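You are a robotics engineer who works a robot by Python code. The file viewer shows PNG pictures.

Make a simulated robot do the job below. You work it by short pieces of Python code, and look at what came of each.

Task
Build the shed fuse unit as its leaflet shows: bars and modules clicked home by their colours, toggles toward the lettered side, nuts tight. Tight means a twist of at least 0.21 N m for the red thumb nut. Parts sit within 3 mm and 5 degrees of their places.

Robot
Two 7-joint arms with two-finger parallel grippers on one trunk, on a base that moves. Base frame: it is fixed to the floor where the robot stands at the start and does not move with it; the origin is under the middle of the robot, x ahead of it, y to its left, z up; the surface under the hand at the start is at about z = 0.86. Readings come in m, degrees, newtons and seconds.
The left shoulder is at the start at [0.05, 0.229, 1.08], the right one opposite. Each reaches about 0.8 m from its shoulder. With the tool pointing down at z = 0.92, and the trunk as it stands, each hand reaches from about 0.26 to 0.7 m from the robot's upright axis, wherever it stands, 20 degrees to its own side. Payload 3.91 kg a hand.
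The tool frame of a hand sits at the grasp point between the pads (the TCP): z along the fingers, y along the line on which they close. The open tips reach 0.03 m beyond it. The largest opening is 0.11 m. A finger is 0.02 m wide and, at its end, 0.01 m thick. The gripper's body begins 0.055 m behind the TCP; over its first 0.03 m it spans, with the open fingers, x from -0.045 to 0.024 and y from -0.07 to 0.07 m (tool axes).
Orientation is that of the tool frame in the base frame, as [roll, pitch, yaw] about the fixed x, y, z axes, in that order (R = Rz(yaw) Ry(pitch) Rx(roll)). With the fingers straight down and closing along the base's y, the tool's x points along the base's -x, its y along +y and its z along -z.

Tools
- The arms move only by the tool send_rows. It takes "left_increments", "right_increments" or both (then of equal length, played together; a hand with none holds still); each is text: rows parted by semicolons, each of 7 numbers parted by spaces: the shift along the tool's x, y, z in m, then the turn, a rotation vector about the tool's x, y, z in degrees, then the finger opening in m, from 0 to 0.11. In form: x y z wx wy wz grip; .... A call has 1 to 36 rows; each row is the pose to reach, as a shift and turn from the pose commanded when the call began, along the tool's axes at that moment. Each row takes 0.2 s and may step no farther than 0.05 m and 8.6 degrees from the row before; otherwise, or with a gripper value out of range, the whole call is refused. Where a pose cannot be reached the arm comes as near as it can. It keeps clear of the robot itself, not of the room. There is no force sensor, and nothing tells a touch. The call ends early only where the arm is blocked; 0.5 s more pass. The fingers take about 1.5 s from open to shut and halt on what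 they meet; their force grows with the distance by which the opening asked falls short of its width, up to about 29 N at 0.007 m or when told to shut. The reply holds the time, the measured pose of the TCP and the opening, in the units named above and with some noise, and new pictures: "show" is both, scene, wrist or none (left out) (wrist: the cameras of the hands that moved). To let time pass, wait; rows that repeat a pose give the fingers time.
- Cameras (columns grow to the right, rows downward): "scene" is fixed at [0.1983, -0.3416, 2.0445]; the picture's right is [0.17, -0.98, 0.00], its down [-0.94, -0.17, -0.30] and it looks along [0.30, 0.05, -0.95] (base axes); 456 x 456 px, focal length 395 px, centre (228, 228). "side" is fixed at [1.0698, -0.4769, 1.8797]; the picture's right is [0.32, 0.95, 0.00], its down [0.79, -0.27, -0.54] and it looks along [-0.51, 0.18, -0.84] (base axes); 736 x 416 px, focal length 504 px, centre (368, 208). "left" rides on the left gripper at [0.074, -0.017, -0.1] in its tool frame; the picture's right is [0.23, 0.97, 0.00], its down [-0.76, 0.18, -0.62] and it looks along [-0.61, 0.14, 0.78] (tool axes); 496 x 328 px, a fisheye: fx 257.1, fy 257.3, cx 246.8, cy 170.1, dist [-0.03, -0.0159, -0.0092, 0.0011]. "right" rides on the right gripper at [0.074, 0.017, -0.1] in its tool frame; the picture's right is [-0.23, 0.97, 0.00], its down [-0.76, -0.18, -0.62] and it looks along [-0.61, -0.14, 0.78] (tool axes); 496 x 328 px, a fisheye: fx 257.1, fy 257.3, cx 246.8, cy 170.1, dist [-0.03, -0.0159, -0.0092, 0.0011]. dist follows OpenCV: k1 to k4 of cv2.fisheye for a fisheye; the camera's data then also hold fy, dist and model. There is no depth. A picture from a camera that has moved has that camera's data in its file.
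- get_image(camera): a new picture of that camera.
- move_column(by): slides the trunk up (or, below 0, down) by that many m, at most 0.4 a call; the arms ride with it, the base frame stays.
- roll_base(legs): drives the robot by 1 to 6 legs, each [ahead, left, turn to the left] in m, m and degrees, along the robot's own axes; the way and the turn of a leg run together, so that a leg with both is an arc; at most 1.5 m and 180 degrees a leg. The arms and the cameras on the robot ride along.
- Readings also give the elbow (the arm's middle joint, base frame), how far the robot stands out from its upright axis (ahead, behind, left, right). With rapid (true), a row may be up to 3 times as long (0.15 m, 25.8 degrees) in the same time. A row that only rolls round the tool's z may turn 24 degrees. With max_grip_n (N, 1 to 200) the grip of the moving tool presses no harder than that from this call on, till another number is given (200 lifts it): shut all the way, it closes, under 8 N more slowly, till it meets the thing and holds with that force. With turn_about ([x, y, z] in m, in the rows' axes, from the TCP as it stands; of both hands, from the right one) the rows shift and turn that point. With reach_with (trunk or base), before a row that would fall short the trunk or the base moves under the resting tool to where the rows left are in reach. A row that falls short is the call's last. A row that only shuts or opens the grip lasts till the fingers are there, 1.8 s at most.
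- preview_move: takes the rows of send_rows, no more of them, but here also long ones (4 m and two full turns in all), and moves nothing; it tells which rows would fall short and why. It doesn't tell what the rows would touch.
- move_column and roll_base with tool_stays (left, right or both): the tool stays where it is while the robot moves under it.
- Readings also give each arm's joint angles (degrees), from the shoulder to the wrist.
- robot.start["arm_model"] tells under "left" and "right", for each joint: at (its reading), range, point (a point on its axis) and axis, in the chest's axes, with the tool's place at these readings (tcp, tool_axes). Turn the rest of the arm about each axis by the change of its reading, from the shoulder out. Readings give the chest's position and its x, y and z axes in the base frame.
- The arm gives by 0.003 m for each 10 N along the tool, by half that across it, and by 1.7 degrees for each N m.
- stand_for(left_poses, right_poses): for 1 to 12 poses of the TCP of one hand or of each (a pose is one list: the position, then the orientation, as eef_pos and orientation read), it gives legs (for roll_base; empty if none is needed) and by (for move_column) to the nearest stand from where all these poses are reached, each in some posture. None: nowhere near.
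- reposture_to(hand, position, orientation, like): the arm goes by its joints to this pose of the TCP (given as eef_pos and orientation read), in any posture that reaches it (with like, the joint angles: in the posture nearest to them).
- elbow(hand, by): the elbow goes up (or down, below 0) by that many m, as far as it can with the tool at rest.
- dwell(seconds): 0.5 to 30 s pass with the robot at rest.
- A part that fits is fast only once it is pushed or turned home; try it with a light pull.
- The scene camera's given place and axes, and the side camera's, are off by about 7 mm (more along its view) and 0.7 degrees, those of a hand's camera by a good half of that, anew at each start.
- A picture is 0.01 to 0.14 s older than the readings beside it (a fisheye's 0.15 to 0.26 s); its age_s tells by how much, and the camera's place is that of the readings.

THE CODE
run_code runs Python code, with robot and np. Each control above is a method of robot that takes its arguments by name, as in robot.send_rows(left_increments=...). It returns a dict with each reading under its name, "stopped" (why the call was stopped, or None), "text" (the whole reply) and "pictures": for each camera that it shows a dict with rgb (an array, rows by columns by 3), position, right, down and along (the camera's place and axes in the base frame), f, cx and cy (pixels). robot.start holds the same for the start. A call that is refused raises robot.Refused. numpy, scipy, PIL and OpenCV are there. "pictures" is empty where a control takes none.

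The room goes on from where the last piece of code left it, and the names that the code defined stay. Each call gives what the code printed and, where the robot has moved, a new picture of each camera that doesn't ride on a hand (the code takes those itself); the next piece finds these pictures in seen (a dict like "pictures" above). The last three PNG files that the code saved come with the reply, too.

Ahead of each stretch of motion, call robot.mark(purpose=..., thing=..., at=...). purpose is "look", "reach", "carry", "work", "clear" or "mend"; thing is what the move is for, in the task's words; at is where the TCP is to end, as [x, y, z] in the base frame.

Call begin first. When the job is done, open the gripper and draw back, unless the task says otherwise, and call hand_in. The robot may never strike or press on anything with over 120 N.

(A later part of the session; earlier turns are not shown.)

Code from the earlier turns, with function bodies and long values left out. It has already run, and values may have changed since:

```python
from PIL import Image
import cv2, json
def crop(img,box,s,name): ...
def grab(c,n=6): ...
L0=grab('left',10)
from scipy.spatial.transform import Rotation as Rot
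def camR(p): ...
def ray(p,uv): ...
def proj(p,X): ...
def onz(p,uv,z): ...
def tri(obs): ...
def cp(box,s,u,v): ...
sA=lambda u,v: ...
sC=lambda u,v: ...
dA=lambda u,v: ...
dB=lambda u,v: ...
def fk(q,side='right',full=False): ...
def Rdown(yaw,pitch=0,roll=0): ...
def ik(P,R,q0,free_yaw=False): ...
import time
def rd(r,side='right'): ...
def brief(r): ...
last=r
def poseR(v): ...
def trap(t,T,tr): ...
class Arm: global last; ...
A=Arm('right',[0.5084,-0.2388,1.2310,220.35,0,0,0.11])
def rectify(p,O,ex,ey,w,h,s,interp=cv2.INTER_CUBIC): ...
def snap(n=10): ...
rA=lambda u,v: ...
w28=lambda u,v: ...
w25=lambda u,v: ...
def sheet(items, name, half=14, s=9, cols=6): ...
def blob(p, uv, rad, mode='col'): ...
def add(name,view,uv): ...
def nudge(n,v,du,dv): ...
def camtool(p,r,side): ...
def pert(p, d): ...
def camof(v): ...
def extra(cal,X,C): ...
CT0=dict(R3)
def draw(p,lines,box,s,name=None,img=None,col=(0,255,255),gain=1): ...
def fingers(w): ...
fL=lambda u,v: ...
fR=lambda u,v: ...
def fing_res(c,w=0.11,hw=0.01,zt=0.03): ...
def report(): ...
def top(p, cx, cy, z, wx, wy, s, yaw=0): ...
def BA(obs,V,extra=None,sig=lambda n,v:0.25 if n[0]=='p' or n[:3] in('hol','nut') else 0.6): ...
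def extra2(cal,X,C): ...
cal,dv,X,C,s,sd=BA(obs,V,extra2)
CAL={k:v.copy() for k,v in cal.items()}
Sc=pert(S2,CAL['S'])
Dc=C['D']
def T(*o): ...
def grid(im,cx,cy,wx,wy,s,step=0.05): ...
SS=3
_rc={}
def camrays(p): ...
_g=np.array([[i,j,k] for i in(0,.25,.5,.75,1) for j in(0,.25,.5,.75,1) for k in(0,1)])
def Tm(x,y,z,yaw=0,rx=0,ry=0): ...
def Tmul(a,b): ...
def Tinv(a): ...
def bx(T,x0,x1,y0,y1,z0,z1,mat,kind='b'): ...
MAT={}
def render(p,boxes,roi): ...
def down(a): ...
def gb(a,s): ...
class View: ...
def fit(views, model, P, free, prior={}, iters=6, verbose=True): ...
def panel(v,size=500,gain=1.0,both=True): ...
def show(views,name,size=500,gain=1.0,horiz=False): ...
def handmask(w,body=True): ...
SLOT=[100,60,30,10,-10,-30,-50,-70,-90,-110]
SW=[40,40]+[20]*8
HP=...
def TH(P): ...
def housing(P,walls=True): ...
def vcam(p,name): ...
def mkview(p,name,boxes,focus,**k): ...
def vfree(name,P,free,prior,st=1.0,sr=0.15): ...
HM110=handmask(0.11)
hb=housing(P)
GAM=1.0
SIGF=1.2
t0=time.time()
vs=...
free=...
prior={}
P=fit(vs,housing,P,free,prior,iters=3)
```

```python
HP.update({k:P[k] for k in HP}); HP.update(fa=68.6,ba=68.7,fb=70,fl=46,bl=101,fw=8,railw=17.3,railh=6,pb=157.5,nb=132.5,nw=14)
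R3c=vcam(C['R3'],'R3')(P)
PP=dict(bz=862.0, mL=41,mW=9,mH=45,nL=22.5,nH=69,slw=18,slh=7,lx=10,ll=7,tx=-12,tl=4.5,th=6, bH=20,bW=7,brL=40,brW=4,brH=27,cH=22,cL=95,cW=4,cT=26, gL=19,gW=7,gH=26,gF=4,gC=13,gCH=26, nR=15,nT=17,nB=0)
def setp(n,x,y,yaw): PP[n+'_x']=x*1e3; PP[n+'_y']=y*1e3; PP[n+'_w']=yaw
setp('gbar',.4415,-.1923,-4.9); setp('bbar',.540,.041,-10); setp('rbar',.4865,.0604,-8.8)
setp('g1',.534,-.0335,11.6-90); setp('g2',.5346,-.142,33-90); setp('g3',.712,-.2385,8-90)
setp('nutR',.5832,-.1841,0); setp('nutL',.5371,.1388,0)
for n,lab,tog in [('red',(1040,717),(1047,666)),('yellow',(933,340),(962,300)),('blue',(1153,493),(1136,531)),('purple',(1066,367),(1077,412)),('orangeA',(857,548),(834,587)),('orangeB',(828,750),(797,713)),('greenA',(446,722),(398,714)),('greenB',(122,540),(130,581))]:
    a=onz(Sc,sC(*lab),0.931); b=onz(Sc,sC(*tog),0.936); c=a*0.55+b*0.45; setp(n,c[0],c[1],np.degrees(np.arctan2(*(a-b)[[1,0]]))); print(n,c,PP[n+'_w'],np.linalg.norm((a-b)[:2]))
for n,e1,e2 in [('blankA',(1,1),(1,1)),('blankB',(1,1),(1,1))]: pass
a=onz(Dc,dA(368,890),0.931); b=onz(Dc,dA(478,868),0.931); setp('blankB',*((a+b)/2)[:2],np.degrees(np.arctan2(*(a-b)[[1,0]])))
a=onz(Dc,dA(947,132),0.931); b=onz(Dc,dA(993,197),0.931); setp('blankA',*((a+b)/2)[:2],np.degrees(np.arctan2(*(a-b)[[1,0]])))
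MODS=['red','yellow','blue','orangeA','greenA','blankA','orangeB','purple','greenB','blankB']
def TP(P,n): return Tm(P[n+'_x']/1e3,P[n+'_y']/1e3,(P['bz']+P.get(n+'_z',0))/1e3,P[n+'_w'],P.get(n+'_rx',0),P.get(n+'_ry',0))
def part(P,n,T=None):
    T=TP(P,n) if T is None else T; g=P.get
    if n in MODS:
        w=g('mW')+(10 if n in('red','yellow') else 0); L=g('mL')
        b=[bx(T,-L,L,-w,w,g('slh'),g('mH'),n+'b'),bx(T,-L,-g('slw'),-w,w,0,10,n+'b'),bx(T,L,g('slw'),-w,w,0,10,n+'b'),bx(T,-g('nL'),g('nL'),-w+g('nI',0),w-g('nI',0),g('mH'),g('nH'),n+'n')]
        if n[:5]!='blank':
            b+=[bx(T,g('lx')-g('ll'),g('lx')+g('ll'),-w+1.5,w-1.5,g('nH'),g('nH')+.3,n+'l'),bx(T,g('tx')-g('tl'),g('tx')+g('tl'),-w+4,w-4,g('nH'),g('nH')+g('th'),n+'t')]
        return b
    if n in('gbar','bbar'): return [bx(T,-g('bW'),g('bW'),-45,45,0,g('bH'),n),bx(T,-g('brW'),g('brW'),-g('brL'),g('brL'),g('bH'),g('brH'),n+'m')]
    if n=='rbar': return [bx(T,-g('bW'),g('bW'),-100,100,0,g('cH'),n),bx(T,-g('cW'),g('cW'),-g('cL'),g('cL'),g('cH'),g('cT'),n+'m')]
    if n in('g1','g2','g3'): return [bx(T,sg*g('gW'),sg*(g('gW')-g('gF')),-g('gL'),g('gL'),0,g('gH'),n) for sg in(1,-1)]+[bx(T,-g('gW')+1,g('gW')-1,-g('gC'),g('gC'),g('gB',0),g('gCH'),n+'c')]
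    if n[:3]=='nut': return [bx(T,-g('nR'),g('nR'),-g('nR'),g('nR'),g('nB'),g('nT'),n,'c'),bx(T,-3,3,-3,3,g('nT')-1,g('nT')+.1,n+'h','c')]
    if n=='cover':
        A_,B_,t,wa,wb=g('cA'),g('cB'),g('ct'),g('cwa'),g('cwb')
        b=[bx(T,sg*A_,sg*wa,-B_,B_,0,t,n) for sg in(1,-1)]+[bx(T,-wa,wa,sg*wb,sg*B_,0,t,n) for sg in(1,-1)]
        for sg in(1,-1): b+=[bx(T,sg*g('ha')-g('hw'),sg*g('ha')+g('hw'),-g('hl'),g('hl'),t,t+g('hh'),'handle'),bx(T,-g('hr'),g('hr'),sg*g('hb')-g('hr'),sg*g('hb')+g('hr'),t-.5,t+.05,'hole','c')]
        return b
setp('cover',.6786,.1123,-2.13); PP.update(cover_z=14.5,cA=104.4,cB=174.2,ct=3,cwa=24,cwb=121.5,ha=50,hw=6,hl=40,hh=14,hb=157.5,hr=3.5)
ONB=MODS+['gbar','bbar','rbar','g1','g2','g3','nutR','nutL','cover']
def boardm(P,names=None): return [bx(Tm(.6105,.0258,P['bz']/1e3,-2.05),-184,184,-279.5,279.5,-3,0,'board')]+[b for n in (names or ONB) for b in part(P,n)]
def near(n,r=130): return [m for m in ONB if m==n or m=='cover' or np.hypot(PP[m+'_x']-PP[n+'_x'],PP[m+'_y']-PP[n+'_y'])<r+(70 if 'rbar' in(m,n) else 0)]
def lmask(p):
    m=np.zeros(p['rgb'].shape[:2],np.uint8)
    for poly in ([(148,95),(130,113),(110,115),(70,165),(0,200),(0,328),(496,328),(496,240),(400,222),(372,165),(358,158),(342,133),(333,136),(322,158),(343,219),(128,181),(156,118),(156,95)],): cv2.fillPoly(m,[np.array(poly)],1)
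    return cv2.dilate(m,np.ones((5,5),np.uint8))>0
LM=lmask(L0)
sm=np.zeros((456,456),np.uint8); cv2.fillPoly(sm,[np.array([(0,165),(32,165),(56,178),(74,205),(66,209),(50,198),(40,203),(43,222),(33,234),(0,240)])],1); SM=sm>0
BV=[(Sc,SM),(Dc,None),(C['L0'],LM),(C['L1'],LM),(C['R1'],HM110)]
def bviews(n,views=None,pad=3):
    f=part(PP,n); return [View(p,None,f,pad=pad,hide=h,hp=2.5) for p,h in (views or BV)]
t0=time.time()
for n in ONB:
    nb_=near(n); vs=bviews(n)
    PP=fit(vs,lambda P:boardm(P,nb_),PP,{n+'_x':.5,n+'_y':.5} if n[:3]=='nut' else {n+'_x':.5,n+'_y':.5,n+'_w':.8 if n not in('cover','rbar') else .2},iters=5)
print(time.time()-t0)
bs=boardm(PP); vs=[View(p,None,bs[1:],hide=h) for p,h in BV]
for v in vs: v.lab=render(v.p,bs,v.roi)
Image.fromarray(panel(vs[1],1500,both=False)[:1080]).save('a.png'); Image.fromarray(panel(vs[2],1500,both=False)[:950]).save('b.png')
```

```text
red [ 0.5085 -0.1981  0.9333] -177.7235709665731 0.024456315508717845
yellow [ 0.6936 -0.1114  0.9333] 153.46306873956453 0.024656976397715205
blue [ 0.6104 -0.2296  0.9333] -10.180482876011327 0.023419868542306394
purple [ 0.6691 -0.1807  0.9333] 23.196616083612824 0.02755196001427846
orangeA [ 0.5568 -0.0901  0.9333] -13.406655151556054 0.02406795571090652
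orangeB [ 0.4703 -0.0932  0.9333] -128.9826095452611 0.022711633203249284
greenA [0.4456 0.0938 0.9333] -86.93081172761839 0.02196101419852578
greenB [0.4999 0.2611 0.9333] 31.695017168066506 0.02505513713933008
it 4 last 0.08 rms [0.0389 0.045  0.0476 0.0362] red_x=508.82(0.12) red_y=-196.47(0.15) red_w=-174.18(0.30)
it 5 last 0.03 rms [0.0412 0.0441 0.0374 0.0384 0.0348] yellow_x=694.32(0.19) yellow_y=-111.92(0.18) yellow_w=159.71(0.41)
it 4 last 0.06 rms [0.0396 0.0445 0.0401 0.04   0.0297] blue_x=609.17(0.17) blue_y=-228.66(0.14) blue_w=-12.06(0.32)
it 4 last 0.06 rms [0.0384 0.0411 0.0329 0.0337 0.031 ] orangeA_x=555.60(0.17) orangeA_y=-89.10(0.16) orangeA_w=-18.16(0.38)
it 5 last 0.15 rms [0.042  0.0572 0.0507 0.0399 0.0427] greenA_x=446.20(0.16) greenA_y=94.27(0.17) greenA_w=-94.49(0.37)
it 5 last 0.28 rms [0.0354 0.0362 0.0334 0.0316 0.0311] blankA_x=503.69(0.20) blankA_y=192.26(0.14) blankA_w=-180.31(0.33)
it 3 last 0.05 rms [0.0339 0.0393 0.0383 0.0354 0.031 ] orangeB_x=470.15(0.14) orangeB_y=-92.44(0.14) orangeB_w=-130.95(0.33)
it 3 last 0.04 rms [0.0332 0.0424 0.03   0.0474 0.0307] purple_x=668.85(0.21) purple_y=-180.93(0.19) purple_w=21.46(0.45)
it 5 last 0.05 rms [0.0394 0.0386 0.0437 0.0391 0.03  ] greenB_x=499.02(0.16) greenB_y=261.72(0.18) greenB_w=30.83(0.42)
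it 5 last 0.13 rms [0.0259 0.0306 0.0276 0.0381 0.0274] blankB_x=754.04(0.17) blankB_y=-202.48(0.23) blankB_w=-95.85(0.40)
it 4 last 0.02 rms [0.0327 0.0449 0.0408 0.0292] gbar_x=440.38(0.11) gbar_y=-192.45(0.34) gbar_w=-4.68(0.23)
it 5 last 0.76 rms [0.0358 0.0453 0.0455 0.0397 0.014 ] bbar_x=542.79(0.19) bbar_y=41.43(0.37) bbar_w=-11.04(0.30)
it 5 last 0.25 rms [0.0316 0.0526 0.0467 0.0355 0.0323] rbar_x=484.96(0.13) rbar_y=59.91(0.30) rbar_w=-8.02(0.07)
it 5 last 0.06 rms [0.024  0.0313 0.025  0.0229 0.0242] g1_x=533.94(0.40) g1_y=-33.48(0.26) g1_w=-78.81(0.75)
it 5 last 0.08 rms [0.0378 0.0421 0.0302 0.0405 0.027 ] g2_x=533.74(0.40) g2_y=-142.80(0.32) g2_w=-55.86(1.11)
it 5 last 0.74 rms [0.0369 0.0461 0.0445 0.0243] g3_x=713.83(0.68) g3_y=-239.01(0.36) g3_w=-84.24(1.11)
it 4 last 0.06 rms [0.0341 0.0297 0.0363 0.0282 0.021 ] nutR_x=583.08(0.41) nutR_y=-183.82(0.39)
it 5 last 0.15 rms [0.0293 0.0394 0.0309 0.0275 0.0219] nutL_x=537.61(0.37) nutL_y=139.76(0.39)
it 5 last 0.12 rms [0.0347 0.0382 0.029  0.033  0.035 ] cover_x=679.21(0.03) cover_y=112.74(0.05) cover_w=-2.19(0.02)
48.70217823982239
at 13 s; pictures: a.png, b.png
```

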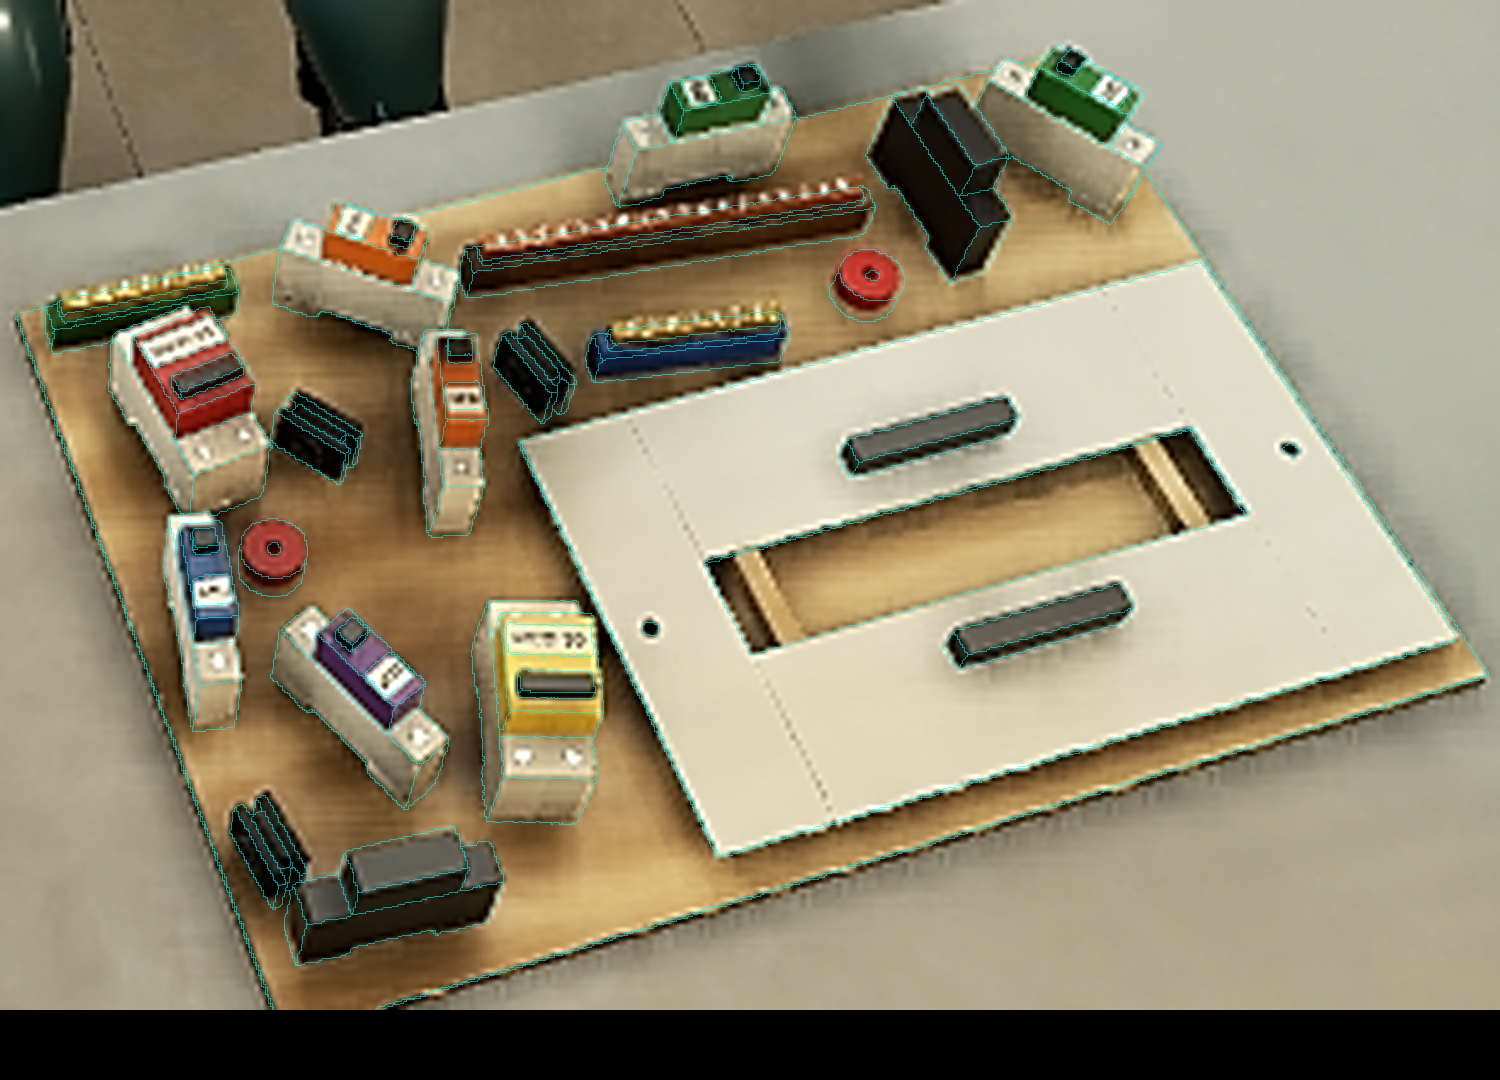

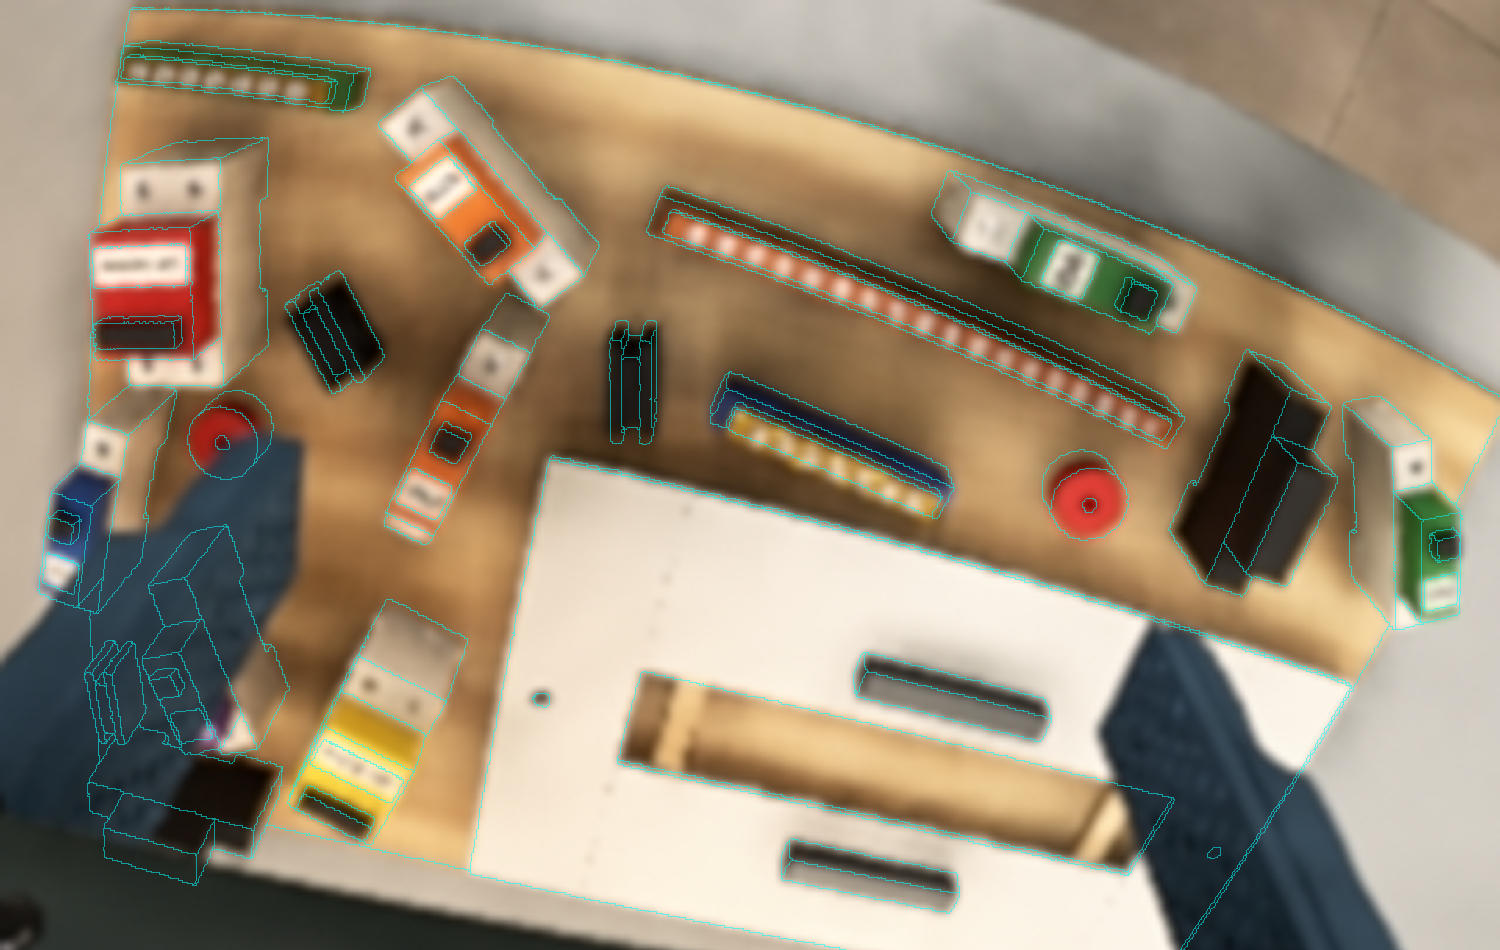

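```python
t0=time.time()
def fitgroup(ns,dims,views=None,iters=5,pose=True,prior={}):
    global PP
    nb_=sorted(set(sum([near(n) for n in ns],[]))); vs=sum([bviews(n,views) for n in ns],[])
    free={k:.5 for k in dims}
    for k in dims: PP.setdefault(k,0.)
    if pose:
        for n in ns: free.update({n+'_x':.5,n+'_y':.5})
    PP=fit(vs,lambda P:boardm(P,nb_),PP,free,prior,iters=iters); return vs
PP.update(bH=22,brH=32,cH=24,cT=32,nB=6)
vb=fitgroup(['gbar','bbar'],['bH','brH','brL','brW','bW'])
vr=fitgroup(['rbar'],['cH','cT','cL','cW'])
vg=fitgroup(['g1','g2'],['gL','gW','gH','gF','gC','gCH'])
vn=fitgroup(['nutR','nutL'],['nR','nT','nB'])
print(time.time()-t0)
show(vb[5:9],'a.png',380,gain=1.4); show(vg[:4]+vg[6:8],'b.png',260,gain=2.2); show(vn[:2]+vn[5:],'c.png',220,gain=1.3)
```

```text
it 5 last 0.07 rms [0.03   0.0358 0.0397 0.0279 0.0338 0.0364 0.0363 0.0362 0.0127] bH=23.37(0.66) brH=31.62(0.37) brL=39.30(0.33) brW=4.31(0.15) bW=6.86(0.18) gbar_x=440.33(0.11) gbar_y=-192.56(0.29) bbar_x=542.59(0.18) bbar_y=41.07(0.32)
it 5 last 0.36 rms [0.03   0.0385 0.0452 0.0344 0.0284] cH=23.43(0.88) cT=31.75(0.36) cL=92.56(0.57) cW=3.71(0.19) rbar_x=484.17(0.14) rbar_y=59.41(0.31)
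it 5 last 0.56 rms [0.0172 0.0251 0.0164 0.0171 0.0194 0.0318 0.0285 0.019  0.0268 0.0221] gL=16.49(0.23) gW=8.06(0.15) gH=28.96(0.66) gF=5.02(0.44) gC=12.00(0.51) gCH=30.93(0.85) g1_x=532.71(0.24) g1_y=-33.79(0.16) g2_x=534.00(0.31) g2_y=-142.47(0.24)
it 5 last 0.23 rms [0.0346 0.0232 0.0353 0.0245 0.0192 0.0269 0.0223 0.0214 0.0237 0.0179] nR=14.15(0.20) nT=17.52(0.44) nB=5.99(0.80) nutR_x=583.04(0.26) nutR_y=-183.99(0.30) nutL_x=536.99(0.24) nutL_y=139.10(0.28)
38.489905834198
at 13 s; pictures: a.png, b.png, c.png
```

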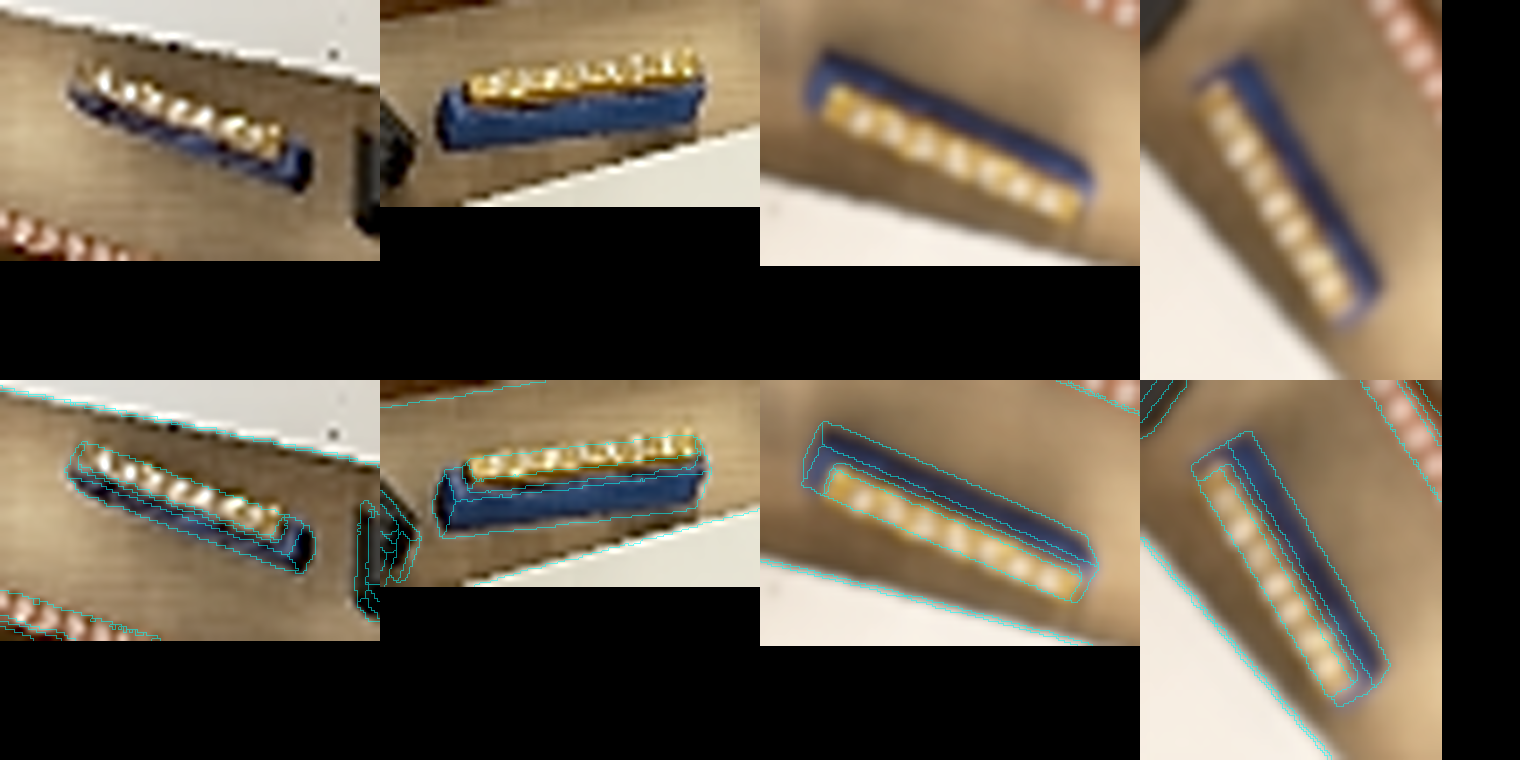

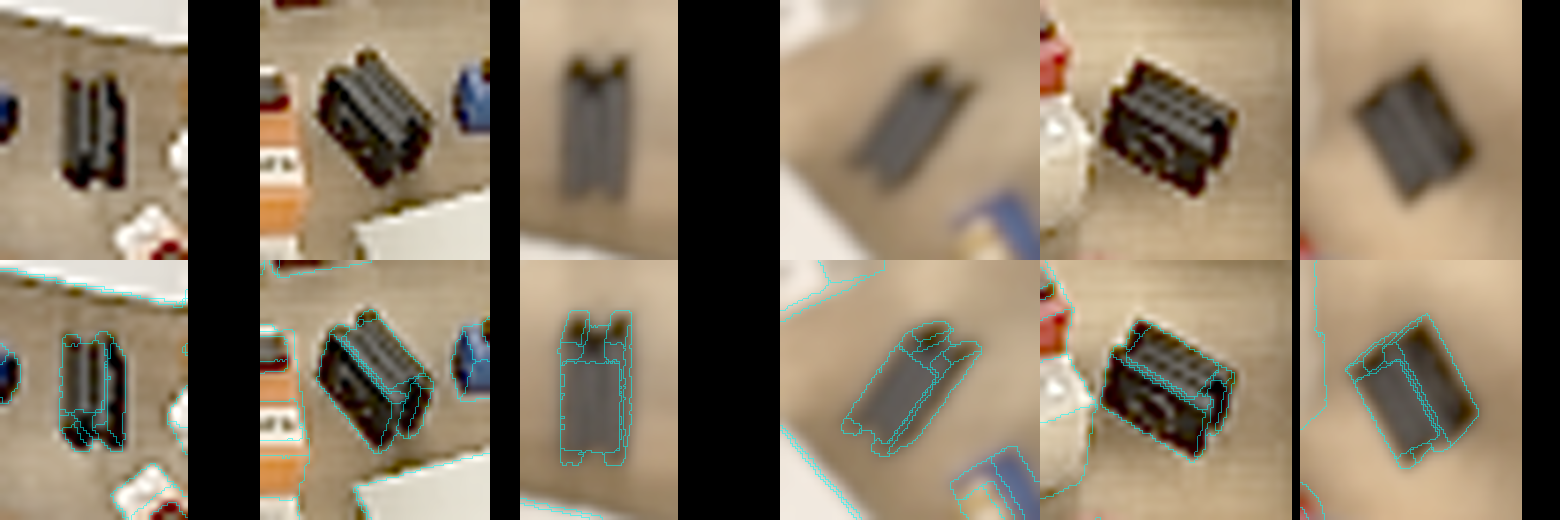

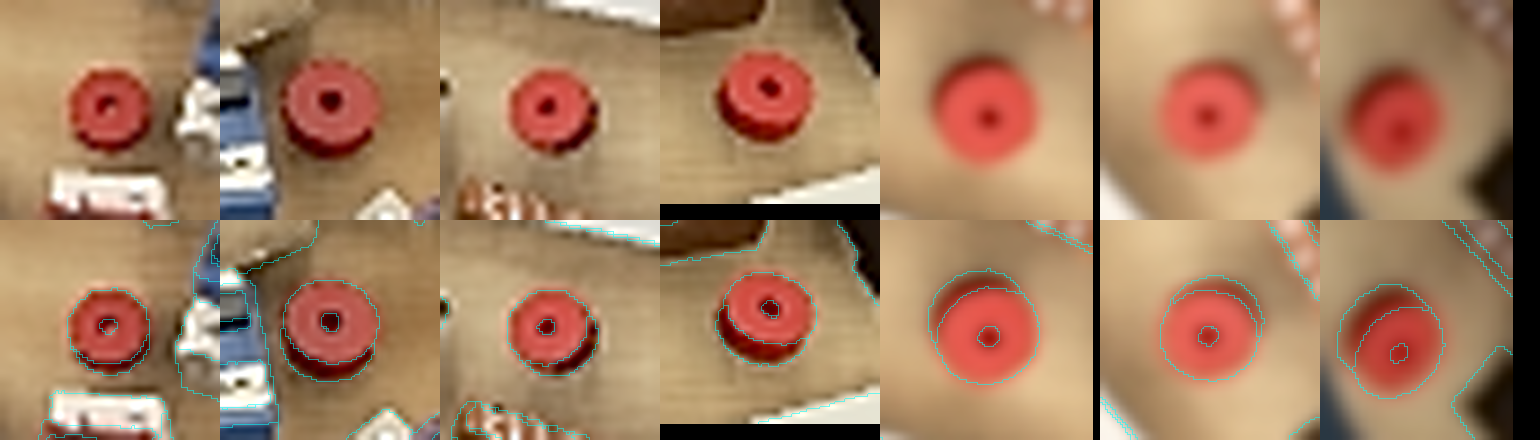

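```python
t0=time.time()
vm=fitgroup(['red','orangeB','blankA','greenA'],['mL','mW','mH','nL','nH','nI','lx','ll','tx','tl','th','bz'],iters=3,pose=False)
print(time.time()-t0)
vc=fitgroup(['cover'],['cover_z','cA','cB','cwa','cwb','ha','hw','hl','hh','hb'],iters=3)
print(time.time()-t0)
```

```text
it 3 last 0.92 rms [0.0379 0.0347 0.0432 0.0331 0.0332 0.0343 0.0364 0.0324 0.0267 0.033  0.0295 0.0292 0.0264 0.0284 0.0392 0.0398 0.0498 0.0389 0.0396] mL=39.97(0.11) mW=9.06(0.08) mH=43.43(0.34) nL=22.15(0.12) nH=65.53(0.32) nI=0.88(0.12) lx=10.52(0.13) ll=7.33(0.13) tx=-12.39(0.22) tl=4.54(0.22) th=7.52(0.57) bz=864.02(0.26)
24.840943574905396
it 3 last 0.36 rms [0.0326 0.0346 0.0253 0.0298 0.0332] cover_z=14.79(0.04) cA=104.12(0.03) cB=174.59(0.05) cwa=25.03(0.04) cwb=121.34(0.10) ha=49.80(0.03) hw=6.67(0.04) hl=38.82(0.08) hh=12.27(0.12) hb=157.51(0.17) cover_x=678.93(0.02) cover_y=112.64(0.04)
38.3007869720459
at 13 s; pictures: none, as the robot has not moved
```

```python
PP.update(bz=864.0,bH=21.5,brH=29.7,cH=21.5,cT=29.7,bW=7,gH=27.5,gCH=27.5,nT=15.6,nB=4,mL=40,mW=9,mH=43.7,nH=65.7)
CT=pert(CT0,CAL['R'])
def onx(p,uv,x):
    d=ray(p,uv)[0]; return p['position']+d*(x-p['position'][0])/d[0]
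for uv in [fL(590,130),fL(500,155),fL(395,375),fL(300,430),fL(180,680),fL(75,915),fR(150,150),fR(270,145),fR(415,350),fR(495,348),fR(690,620),fR(840,870),fR(665,935),fR(875,875),fR(965,1030)]:
    print(np.round(onx(CT,uv,0.0095)*1000,1),np.round(onx(CT,uv,0.007)*1000,1))
T=TP(PP,'red'); print([np.round((T[0]@np.array([a,b,0])*1e-3+T[1])[:2],4) for a in(40,-40) for b in (19,-19)])
T=TP(PP,'gbar'); Ti=Tinv(T)
for n,w in (('red',19),('orangeB',9)):
    Tr=Tmul(Ti,TP(PP,n)); print(n,[np.round((Tr[0]@np.array([a,b,0])+Tr[1]*1e3)[:2],1) for a in(40,-40) for b in (w,-w)])
```

```text
[  9.5 -54.6  28.8] [  7.  -57.4  33.4]
[  9.5 -62.2  28.5] [  7.  -65.3  33.1]
[  9.5 -61.2   3.8] [  7.  -64.3   7.5]
[  9.5 -67.5  -0. ] [  7.  -70.8   3.5]
[  9.5 -67.2 -21.9] [  7.  -70.5 -19.1]
[  9.5 -67.2 -39.3] [  7.  -70.5 -37.1]
[ 9.5 55.  30.3] [ 7.  56.1 35. ]
[ 9.5 62.7 28.5] [ 7.  64.1 33. ]
[ 9.5 62.9  2.8] [ 7.  64.4  6.4]
[ 9.5 67.5  1.7] [ 7.  69.   5.3]
[  9.5  68.1 -23.1] [  7.   69.7 -20.3]
[  9.5  68.1 -40.3] [  7.   69.7 -38.1]
[  9.5  58.7 -41.4] [  7.   60.  -39.3]
[  9.5  69.5 -41. ] [  7.   71.2 -38.9]
[  9.5  69.7 -50.1] [  7.   71.4 -48.4]
[array([ 0.471 , -0.2194]), array([ 0.4671, -0.1816]), array([ 0.5505, -0.2113]), array([ 0.5467, -0.1735])]
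red [array([ 32.7, -24.3]), array([25.8, 13.1]), array([111.4,  -9.7]), array([104.5,  27.7])]
orangeB [array([ 5.2, 64.6]), array([-9.4, 75.3]), array([ 52.5, 129.1]), array([ 38. , 139.8])]
at 13 s; pictures: none, as the robot has not moved
```

```python
def go(s,segs,settle=0,**kw):
    V_=s.traj(segs)
    if settle: V_=np.vstack([V_]+[V_[-1:]]*settle)
    for ch in np.array_split(V_,int(np.ceil(len(V_)/36))):
        r=s.send(ch,**kw)
        if r['stopped']: break
    return r
Arm.go=go
def Ttool(v): return (poseR(v),np.array(v[:3]))
def incam(p,T,ct=None):
    ct=ct or CT; q=dict(p); R,t=T
    q['position']=R@ct['position']+t
    for k in('right','down','along'): q[k]=R@ct[k]
    return q
PICS=[]
def snap(n=8):
    p=grab('right',n); p['cmd']=A.v.copy(); p['r']={k:v for k,v in last.items() if k!='pictures'}; p['w']=last['right_width']; p['raw']={k:p[k] for k in('position','right','down','along')}
    p=incam(p,Ttool(A.v)); PICS.append(p); return p
tgt=A.W(p=[0.4395,-0.195,0.975],yaw=85.3,g=0.04)
A.preview([(tgt,)])
robot.mark(purpose='reach',thing='green bar',at=[0.4395,-0.195,0.904])
r=A.go([(tgt,)],settle=2)
p=snap(); crop(p['rgb'],(60,0,440,240),4,'a.png')
```

```text
10 rows: every row is in reach
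t 15.7 cmd [ 0.4395 -0.195   0.975  85.3     0.      0.      0.04  ] err mm [0.3 1.5 1.1] deg [-0.1   0.01  0.1 ] w 0.0404 
   q [46.9, 67.5, -50.3, 135.0, -101.6, 100.0, 15.9] elb [0.4801, -0.4895, 1.1175] chest z 1.2003
at 16 s; pictures: scene, side, a.png
```

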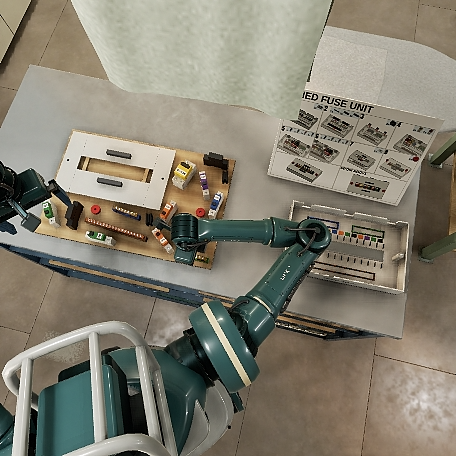

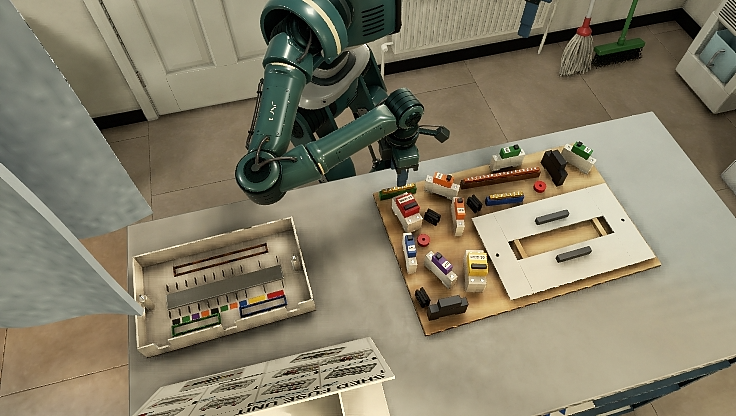

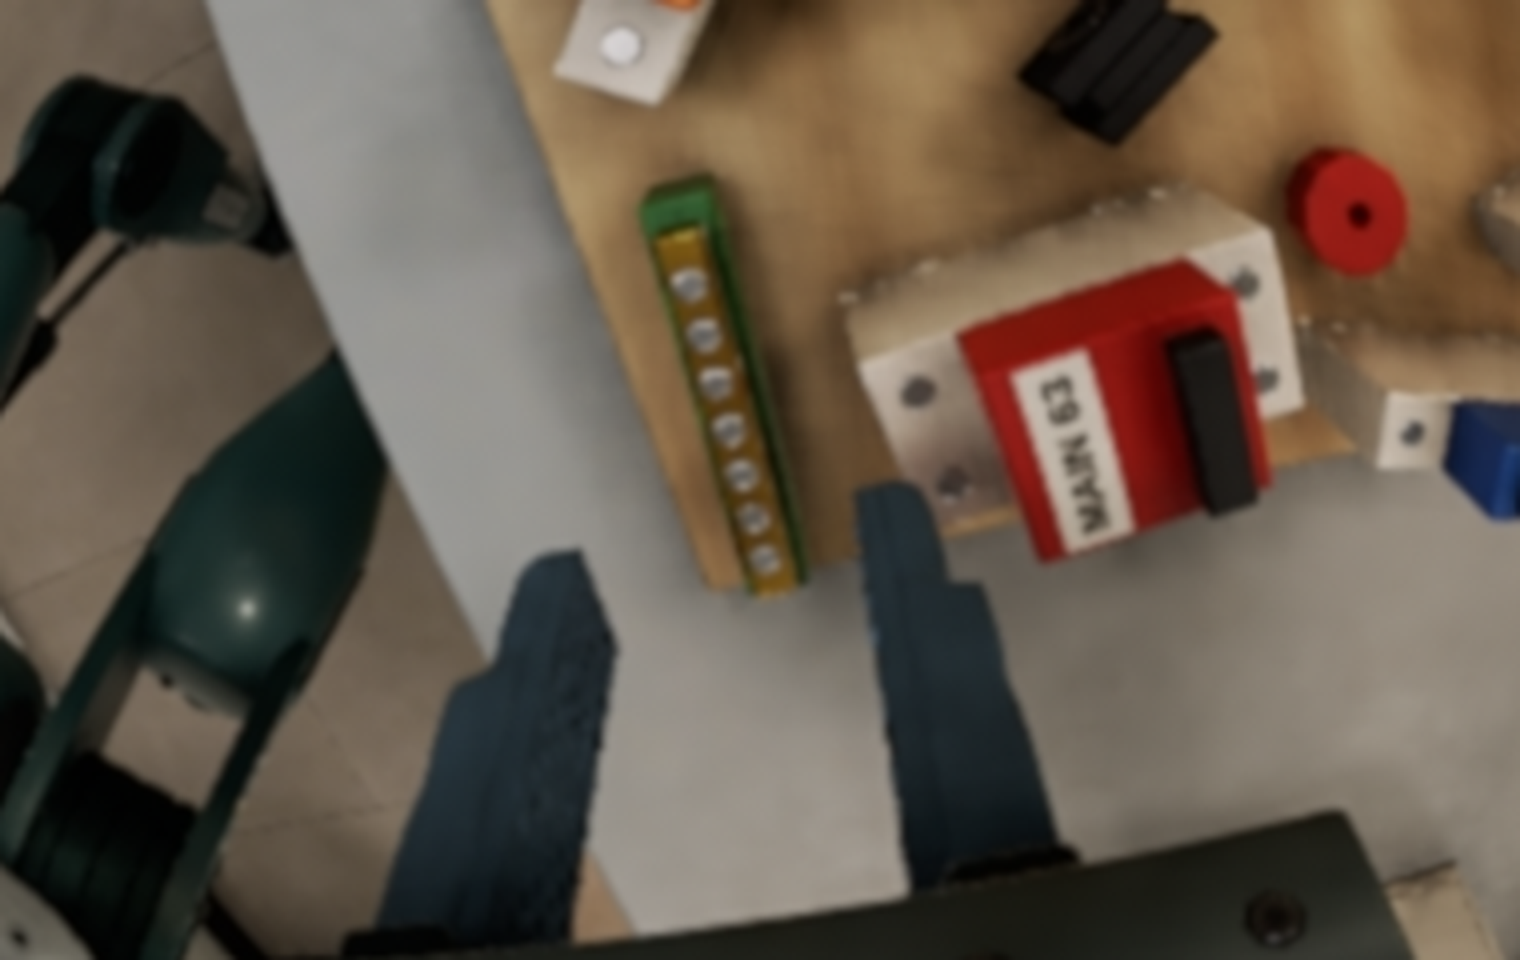

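```python
q4=lambda u,v: cp((60,0),4,u,v)
for uv,pt in [(q4(580,550),(0.0095,-0.02,0.03)),(q4(620,645),(-0.0095,-0.02,0.03)),(q4(856,490),(0.0095,0.02,0.03))]: print(np.round(proj(CT,pt)-uv,1),np.round(onx(CT,uv,pt[0])*1e3,1))
hm=handmask(p['w'])
ns=['gbar','red','g2','nutR','orangeB','blue']
foc=sum([part(PP,n) for n in ns],[])
v=mkview(p,'h',None,foc,hide=hm,hp=2.5,pad=4)
P=dict(PP); free={}; prior={}; vfree('h',P,free,prior,3,0.3)
P=fit([v],lambda P:boardm(P),P,free,prior,iters=6)
print('cam shift world mm',(v.cam(P)['position']-p['position'])*1e3)
show([v],'a.png',1000,horiz=False,gain=1.2)
for n in ['gbar','red']:
    vv=View(p,None,part(PP,n),hide=hm,hp=2.5,pad=3)
    Q=fit([vv],lambda P:boardm(P,near(n)),PP,{n+'_x':.4,n+'_y':.4,n+'_w':.4}); print([round(Q[n+k]-PP[n+k],2) for k in('_x','_y','_w')])
```

```text
[ 1.2 -1.1] [  9.5 -20.6  29. ]
[0.8 0.1] [ -9.5 -20.6  30.3]
[-1.3 -0. ] [ 9.5 20.7 29.7]
it 6 last 1.65 rms [0.0334] v_h_0=0.86(0.13) v_h_1=-2.14(0.17) v_h_2=-1.20(0.12) v_h_3=-0.12(0.05) v_h_4=0.13(0.04) v_h_5=0.11(0.03)
cam shift world mm [ 1.5729  2.0257 -0.4069]
it 6 last 0.05 rms [0.0394] gbar_x=438.58(0.21) gbar_y=-193.80(0.29) gbar_w=-4.85(0.28)
[np.float64(-1.75), np.float64(-1.24), np.float64(-0.17)]
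it 6 last 0.13 rms [0.0387] red_x=507.02(0.06) red_y=-198.11(0.07) red_w=-174.10(0.17)
[np.float64(-1.8), np.float64(-1.64), np.float64(0.08)]
at 16 s; pictures: a.png
```

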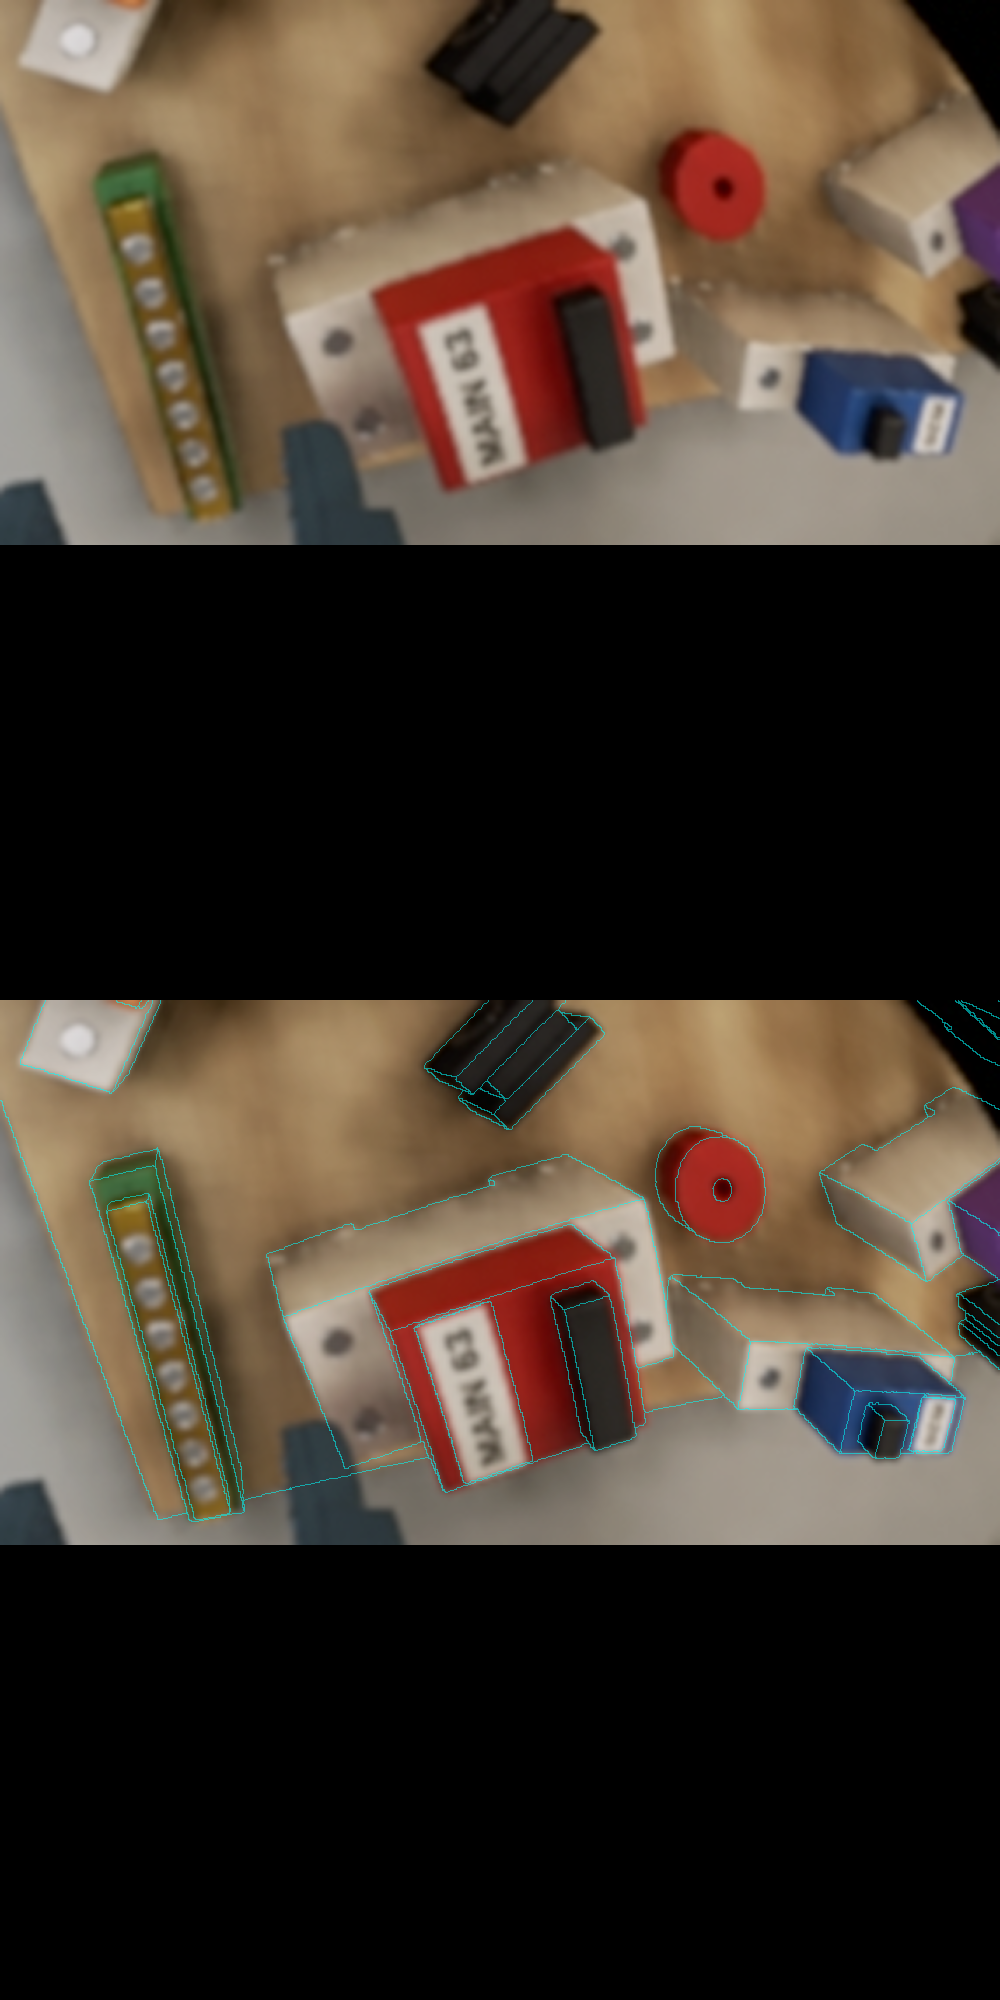

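```python
def grasp(tg,gopen,gshut,speed=0.12,pre=None,**kw):
    tg=np.array(tg); tg[6]=gopen; mid=A.W(p=tg[:2],yaw=tg[3],pitch=tg[4],roll=tg[5],g=gopen)
    V_=A.traj([(mid,0.1),(tg,speed,5)])
    c=tg.copy(); c[6]=gshut
    return A.send(np.vstack([V_,tg,c,c]),**kw)
r=grasp(A.W(p=[0.4377,-0.195,0.905],yaw=85.15),0.021,0.004)
p=snap(); crop(p['rgb'],(120,0,380,240),4,'a.png')
```

```text
t 17.8 cmd [ 0.4377 -0.195   0.905  85.15    0.      0.      0.004 ] err mm [-0.3  0.3  0.3] deg [-0.1   0.01 -0.15] w 0.0135 
   q [38.3, 66.5, -56.2, 131.5, -113.7, 91.1, 14.2] elb [0.4674, -0.494, 1.0984] chest z 1.2003
at 18 s; pictures: scene, side, a.png
```

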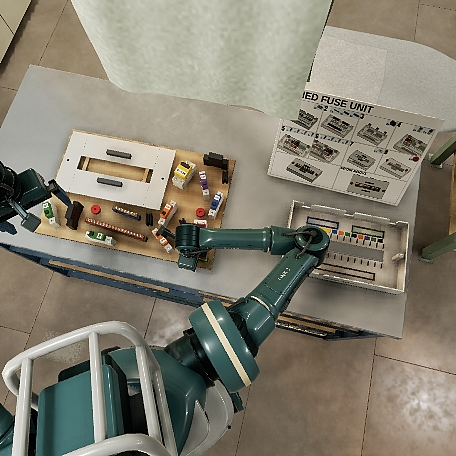

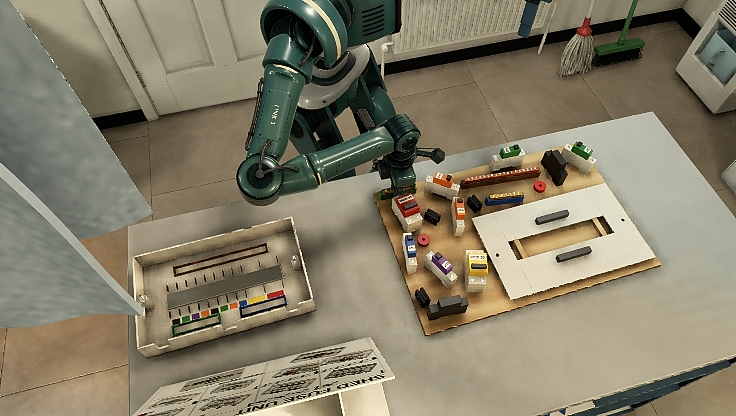

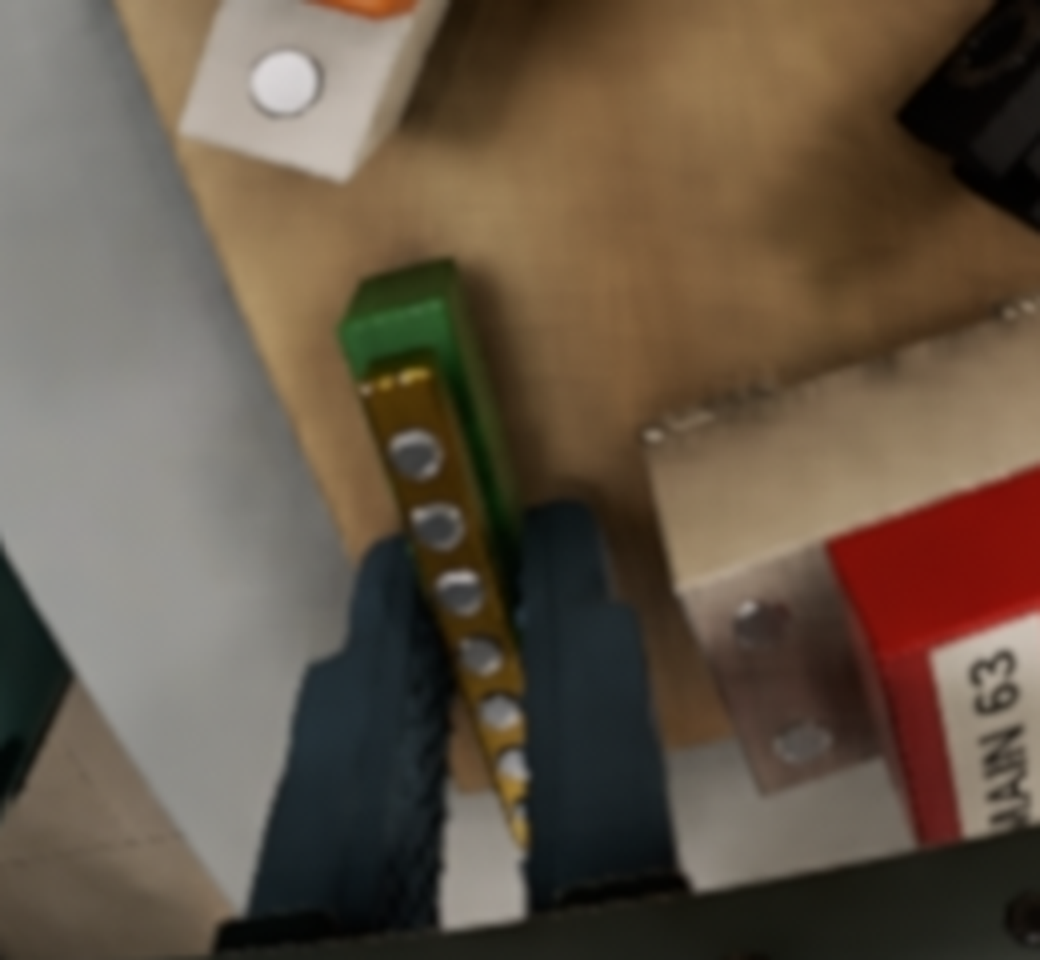

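```python
_part0=part
PP.update(sp=10,sr_=2.7,sh_=1.5,bL=45,rL=100)
def part(P,n,T=None):
    T=TP(P,n) if T is None else T; g=P.get
    if n in('gbar','bbar','rbar'):
        L,Lm,k=(g('bL'),g('brL'),3) if n!='rbar' else (g('rL'),g('cL'),8)
        b=[bx(T,-g('bW'),g('bW'),-L,L,0,g('bH'),n),bx(T,-g('brW'),g('brW'),-Lm,Lm,g('bH'),g('brH'),n+'m')]
        for i in range(-k,k+1): b.append(bx(T,-g('sr_'),g('sr_'),i*g('sp')-g('sr_'),i*g('sp')+g('sr_'),g('brH'),g('brH')+g('sh_'),'screw','c'))
        return b
    return _part0(P,n,T)
def fingm(T,w,hw=9.7):
    b=[]
    for sg in(1,-1):
        y=sg*w*500; b+=[bx(T,-hw,hw,y,y+sg*8,-60,29.7,'fing'),bx(T,-hw,hw,y,y+sg*13,-60,2,'fing')]
    return b
BODY=handmask(0.3)
def shifted(P,n,dx,dy,dw=0): return dict(P,**{n+'_x':P[n+'_x']+dx,n+'_y':P[n+'_y']+dy,n+'_w':P[n+'_w']+dw})
pa,pb=PICS[-2],PICS[-1]
Q=dict(PP,gbar_x=438.58,gbar_y=-193.8,gbar_w=-4.85,d_x=-0.9,d_y=0.,d_w=0.)
va=View(pa,None,part(Q,'gbar'),hide=handmask(pa['w']),hp=2.5); vb=View(pb,None,part(Q,'gbar'),hide=handmask(pb['w']),hp=2.5)
va.camf=lambda P:dict(pa,position=pa['position']+np.array([P['d_x'],0,0])*1e-3)
Q['gbar_x']=437.7
Q=fit([va,vb],lambda P:part(P,'gbar'),Q,{k:.3 for k in['gbar_x','gbar_y','gbar_w','d_x','bL','bH','brL','brW','brH','bW','sp','sr_','sh_','gbar_z']}|{'sp':0.1},iters=8) if Q.setdefault('gbar_z',0.)==0 else None
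show([va,vb],'a.png',700,gain=1.3)
```

```text
it 8 last 0.66 rms [0.0241 0.0289] gbar_x=437.37(0.14) gbar_y=-193.84(0.23) gbar_w=-4.89(0.13) d_x=-1.32(0.13) bL=44.77(0.25) bH=23.01(1.08) brL=39.93(0.22) brW=3.95(0.14) brH=30.39(1.10) bW=6.80(0.10) sp=10.05(0.05) sr_=3.09(0.09) sh_=2.43(0.52) gbar_z=0.79(1.11)
at 18 s; pictures: a.png
```

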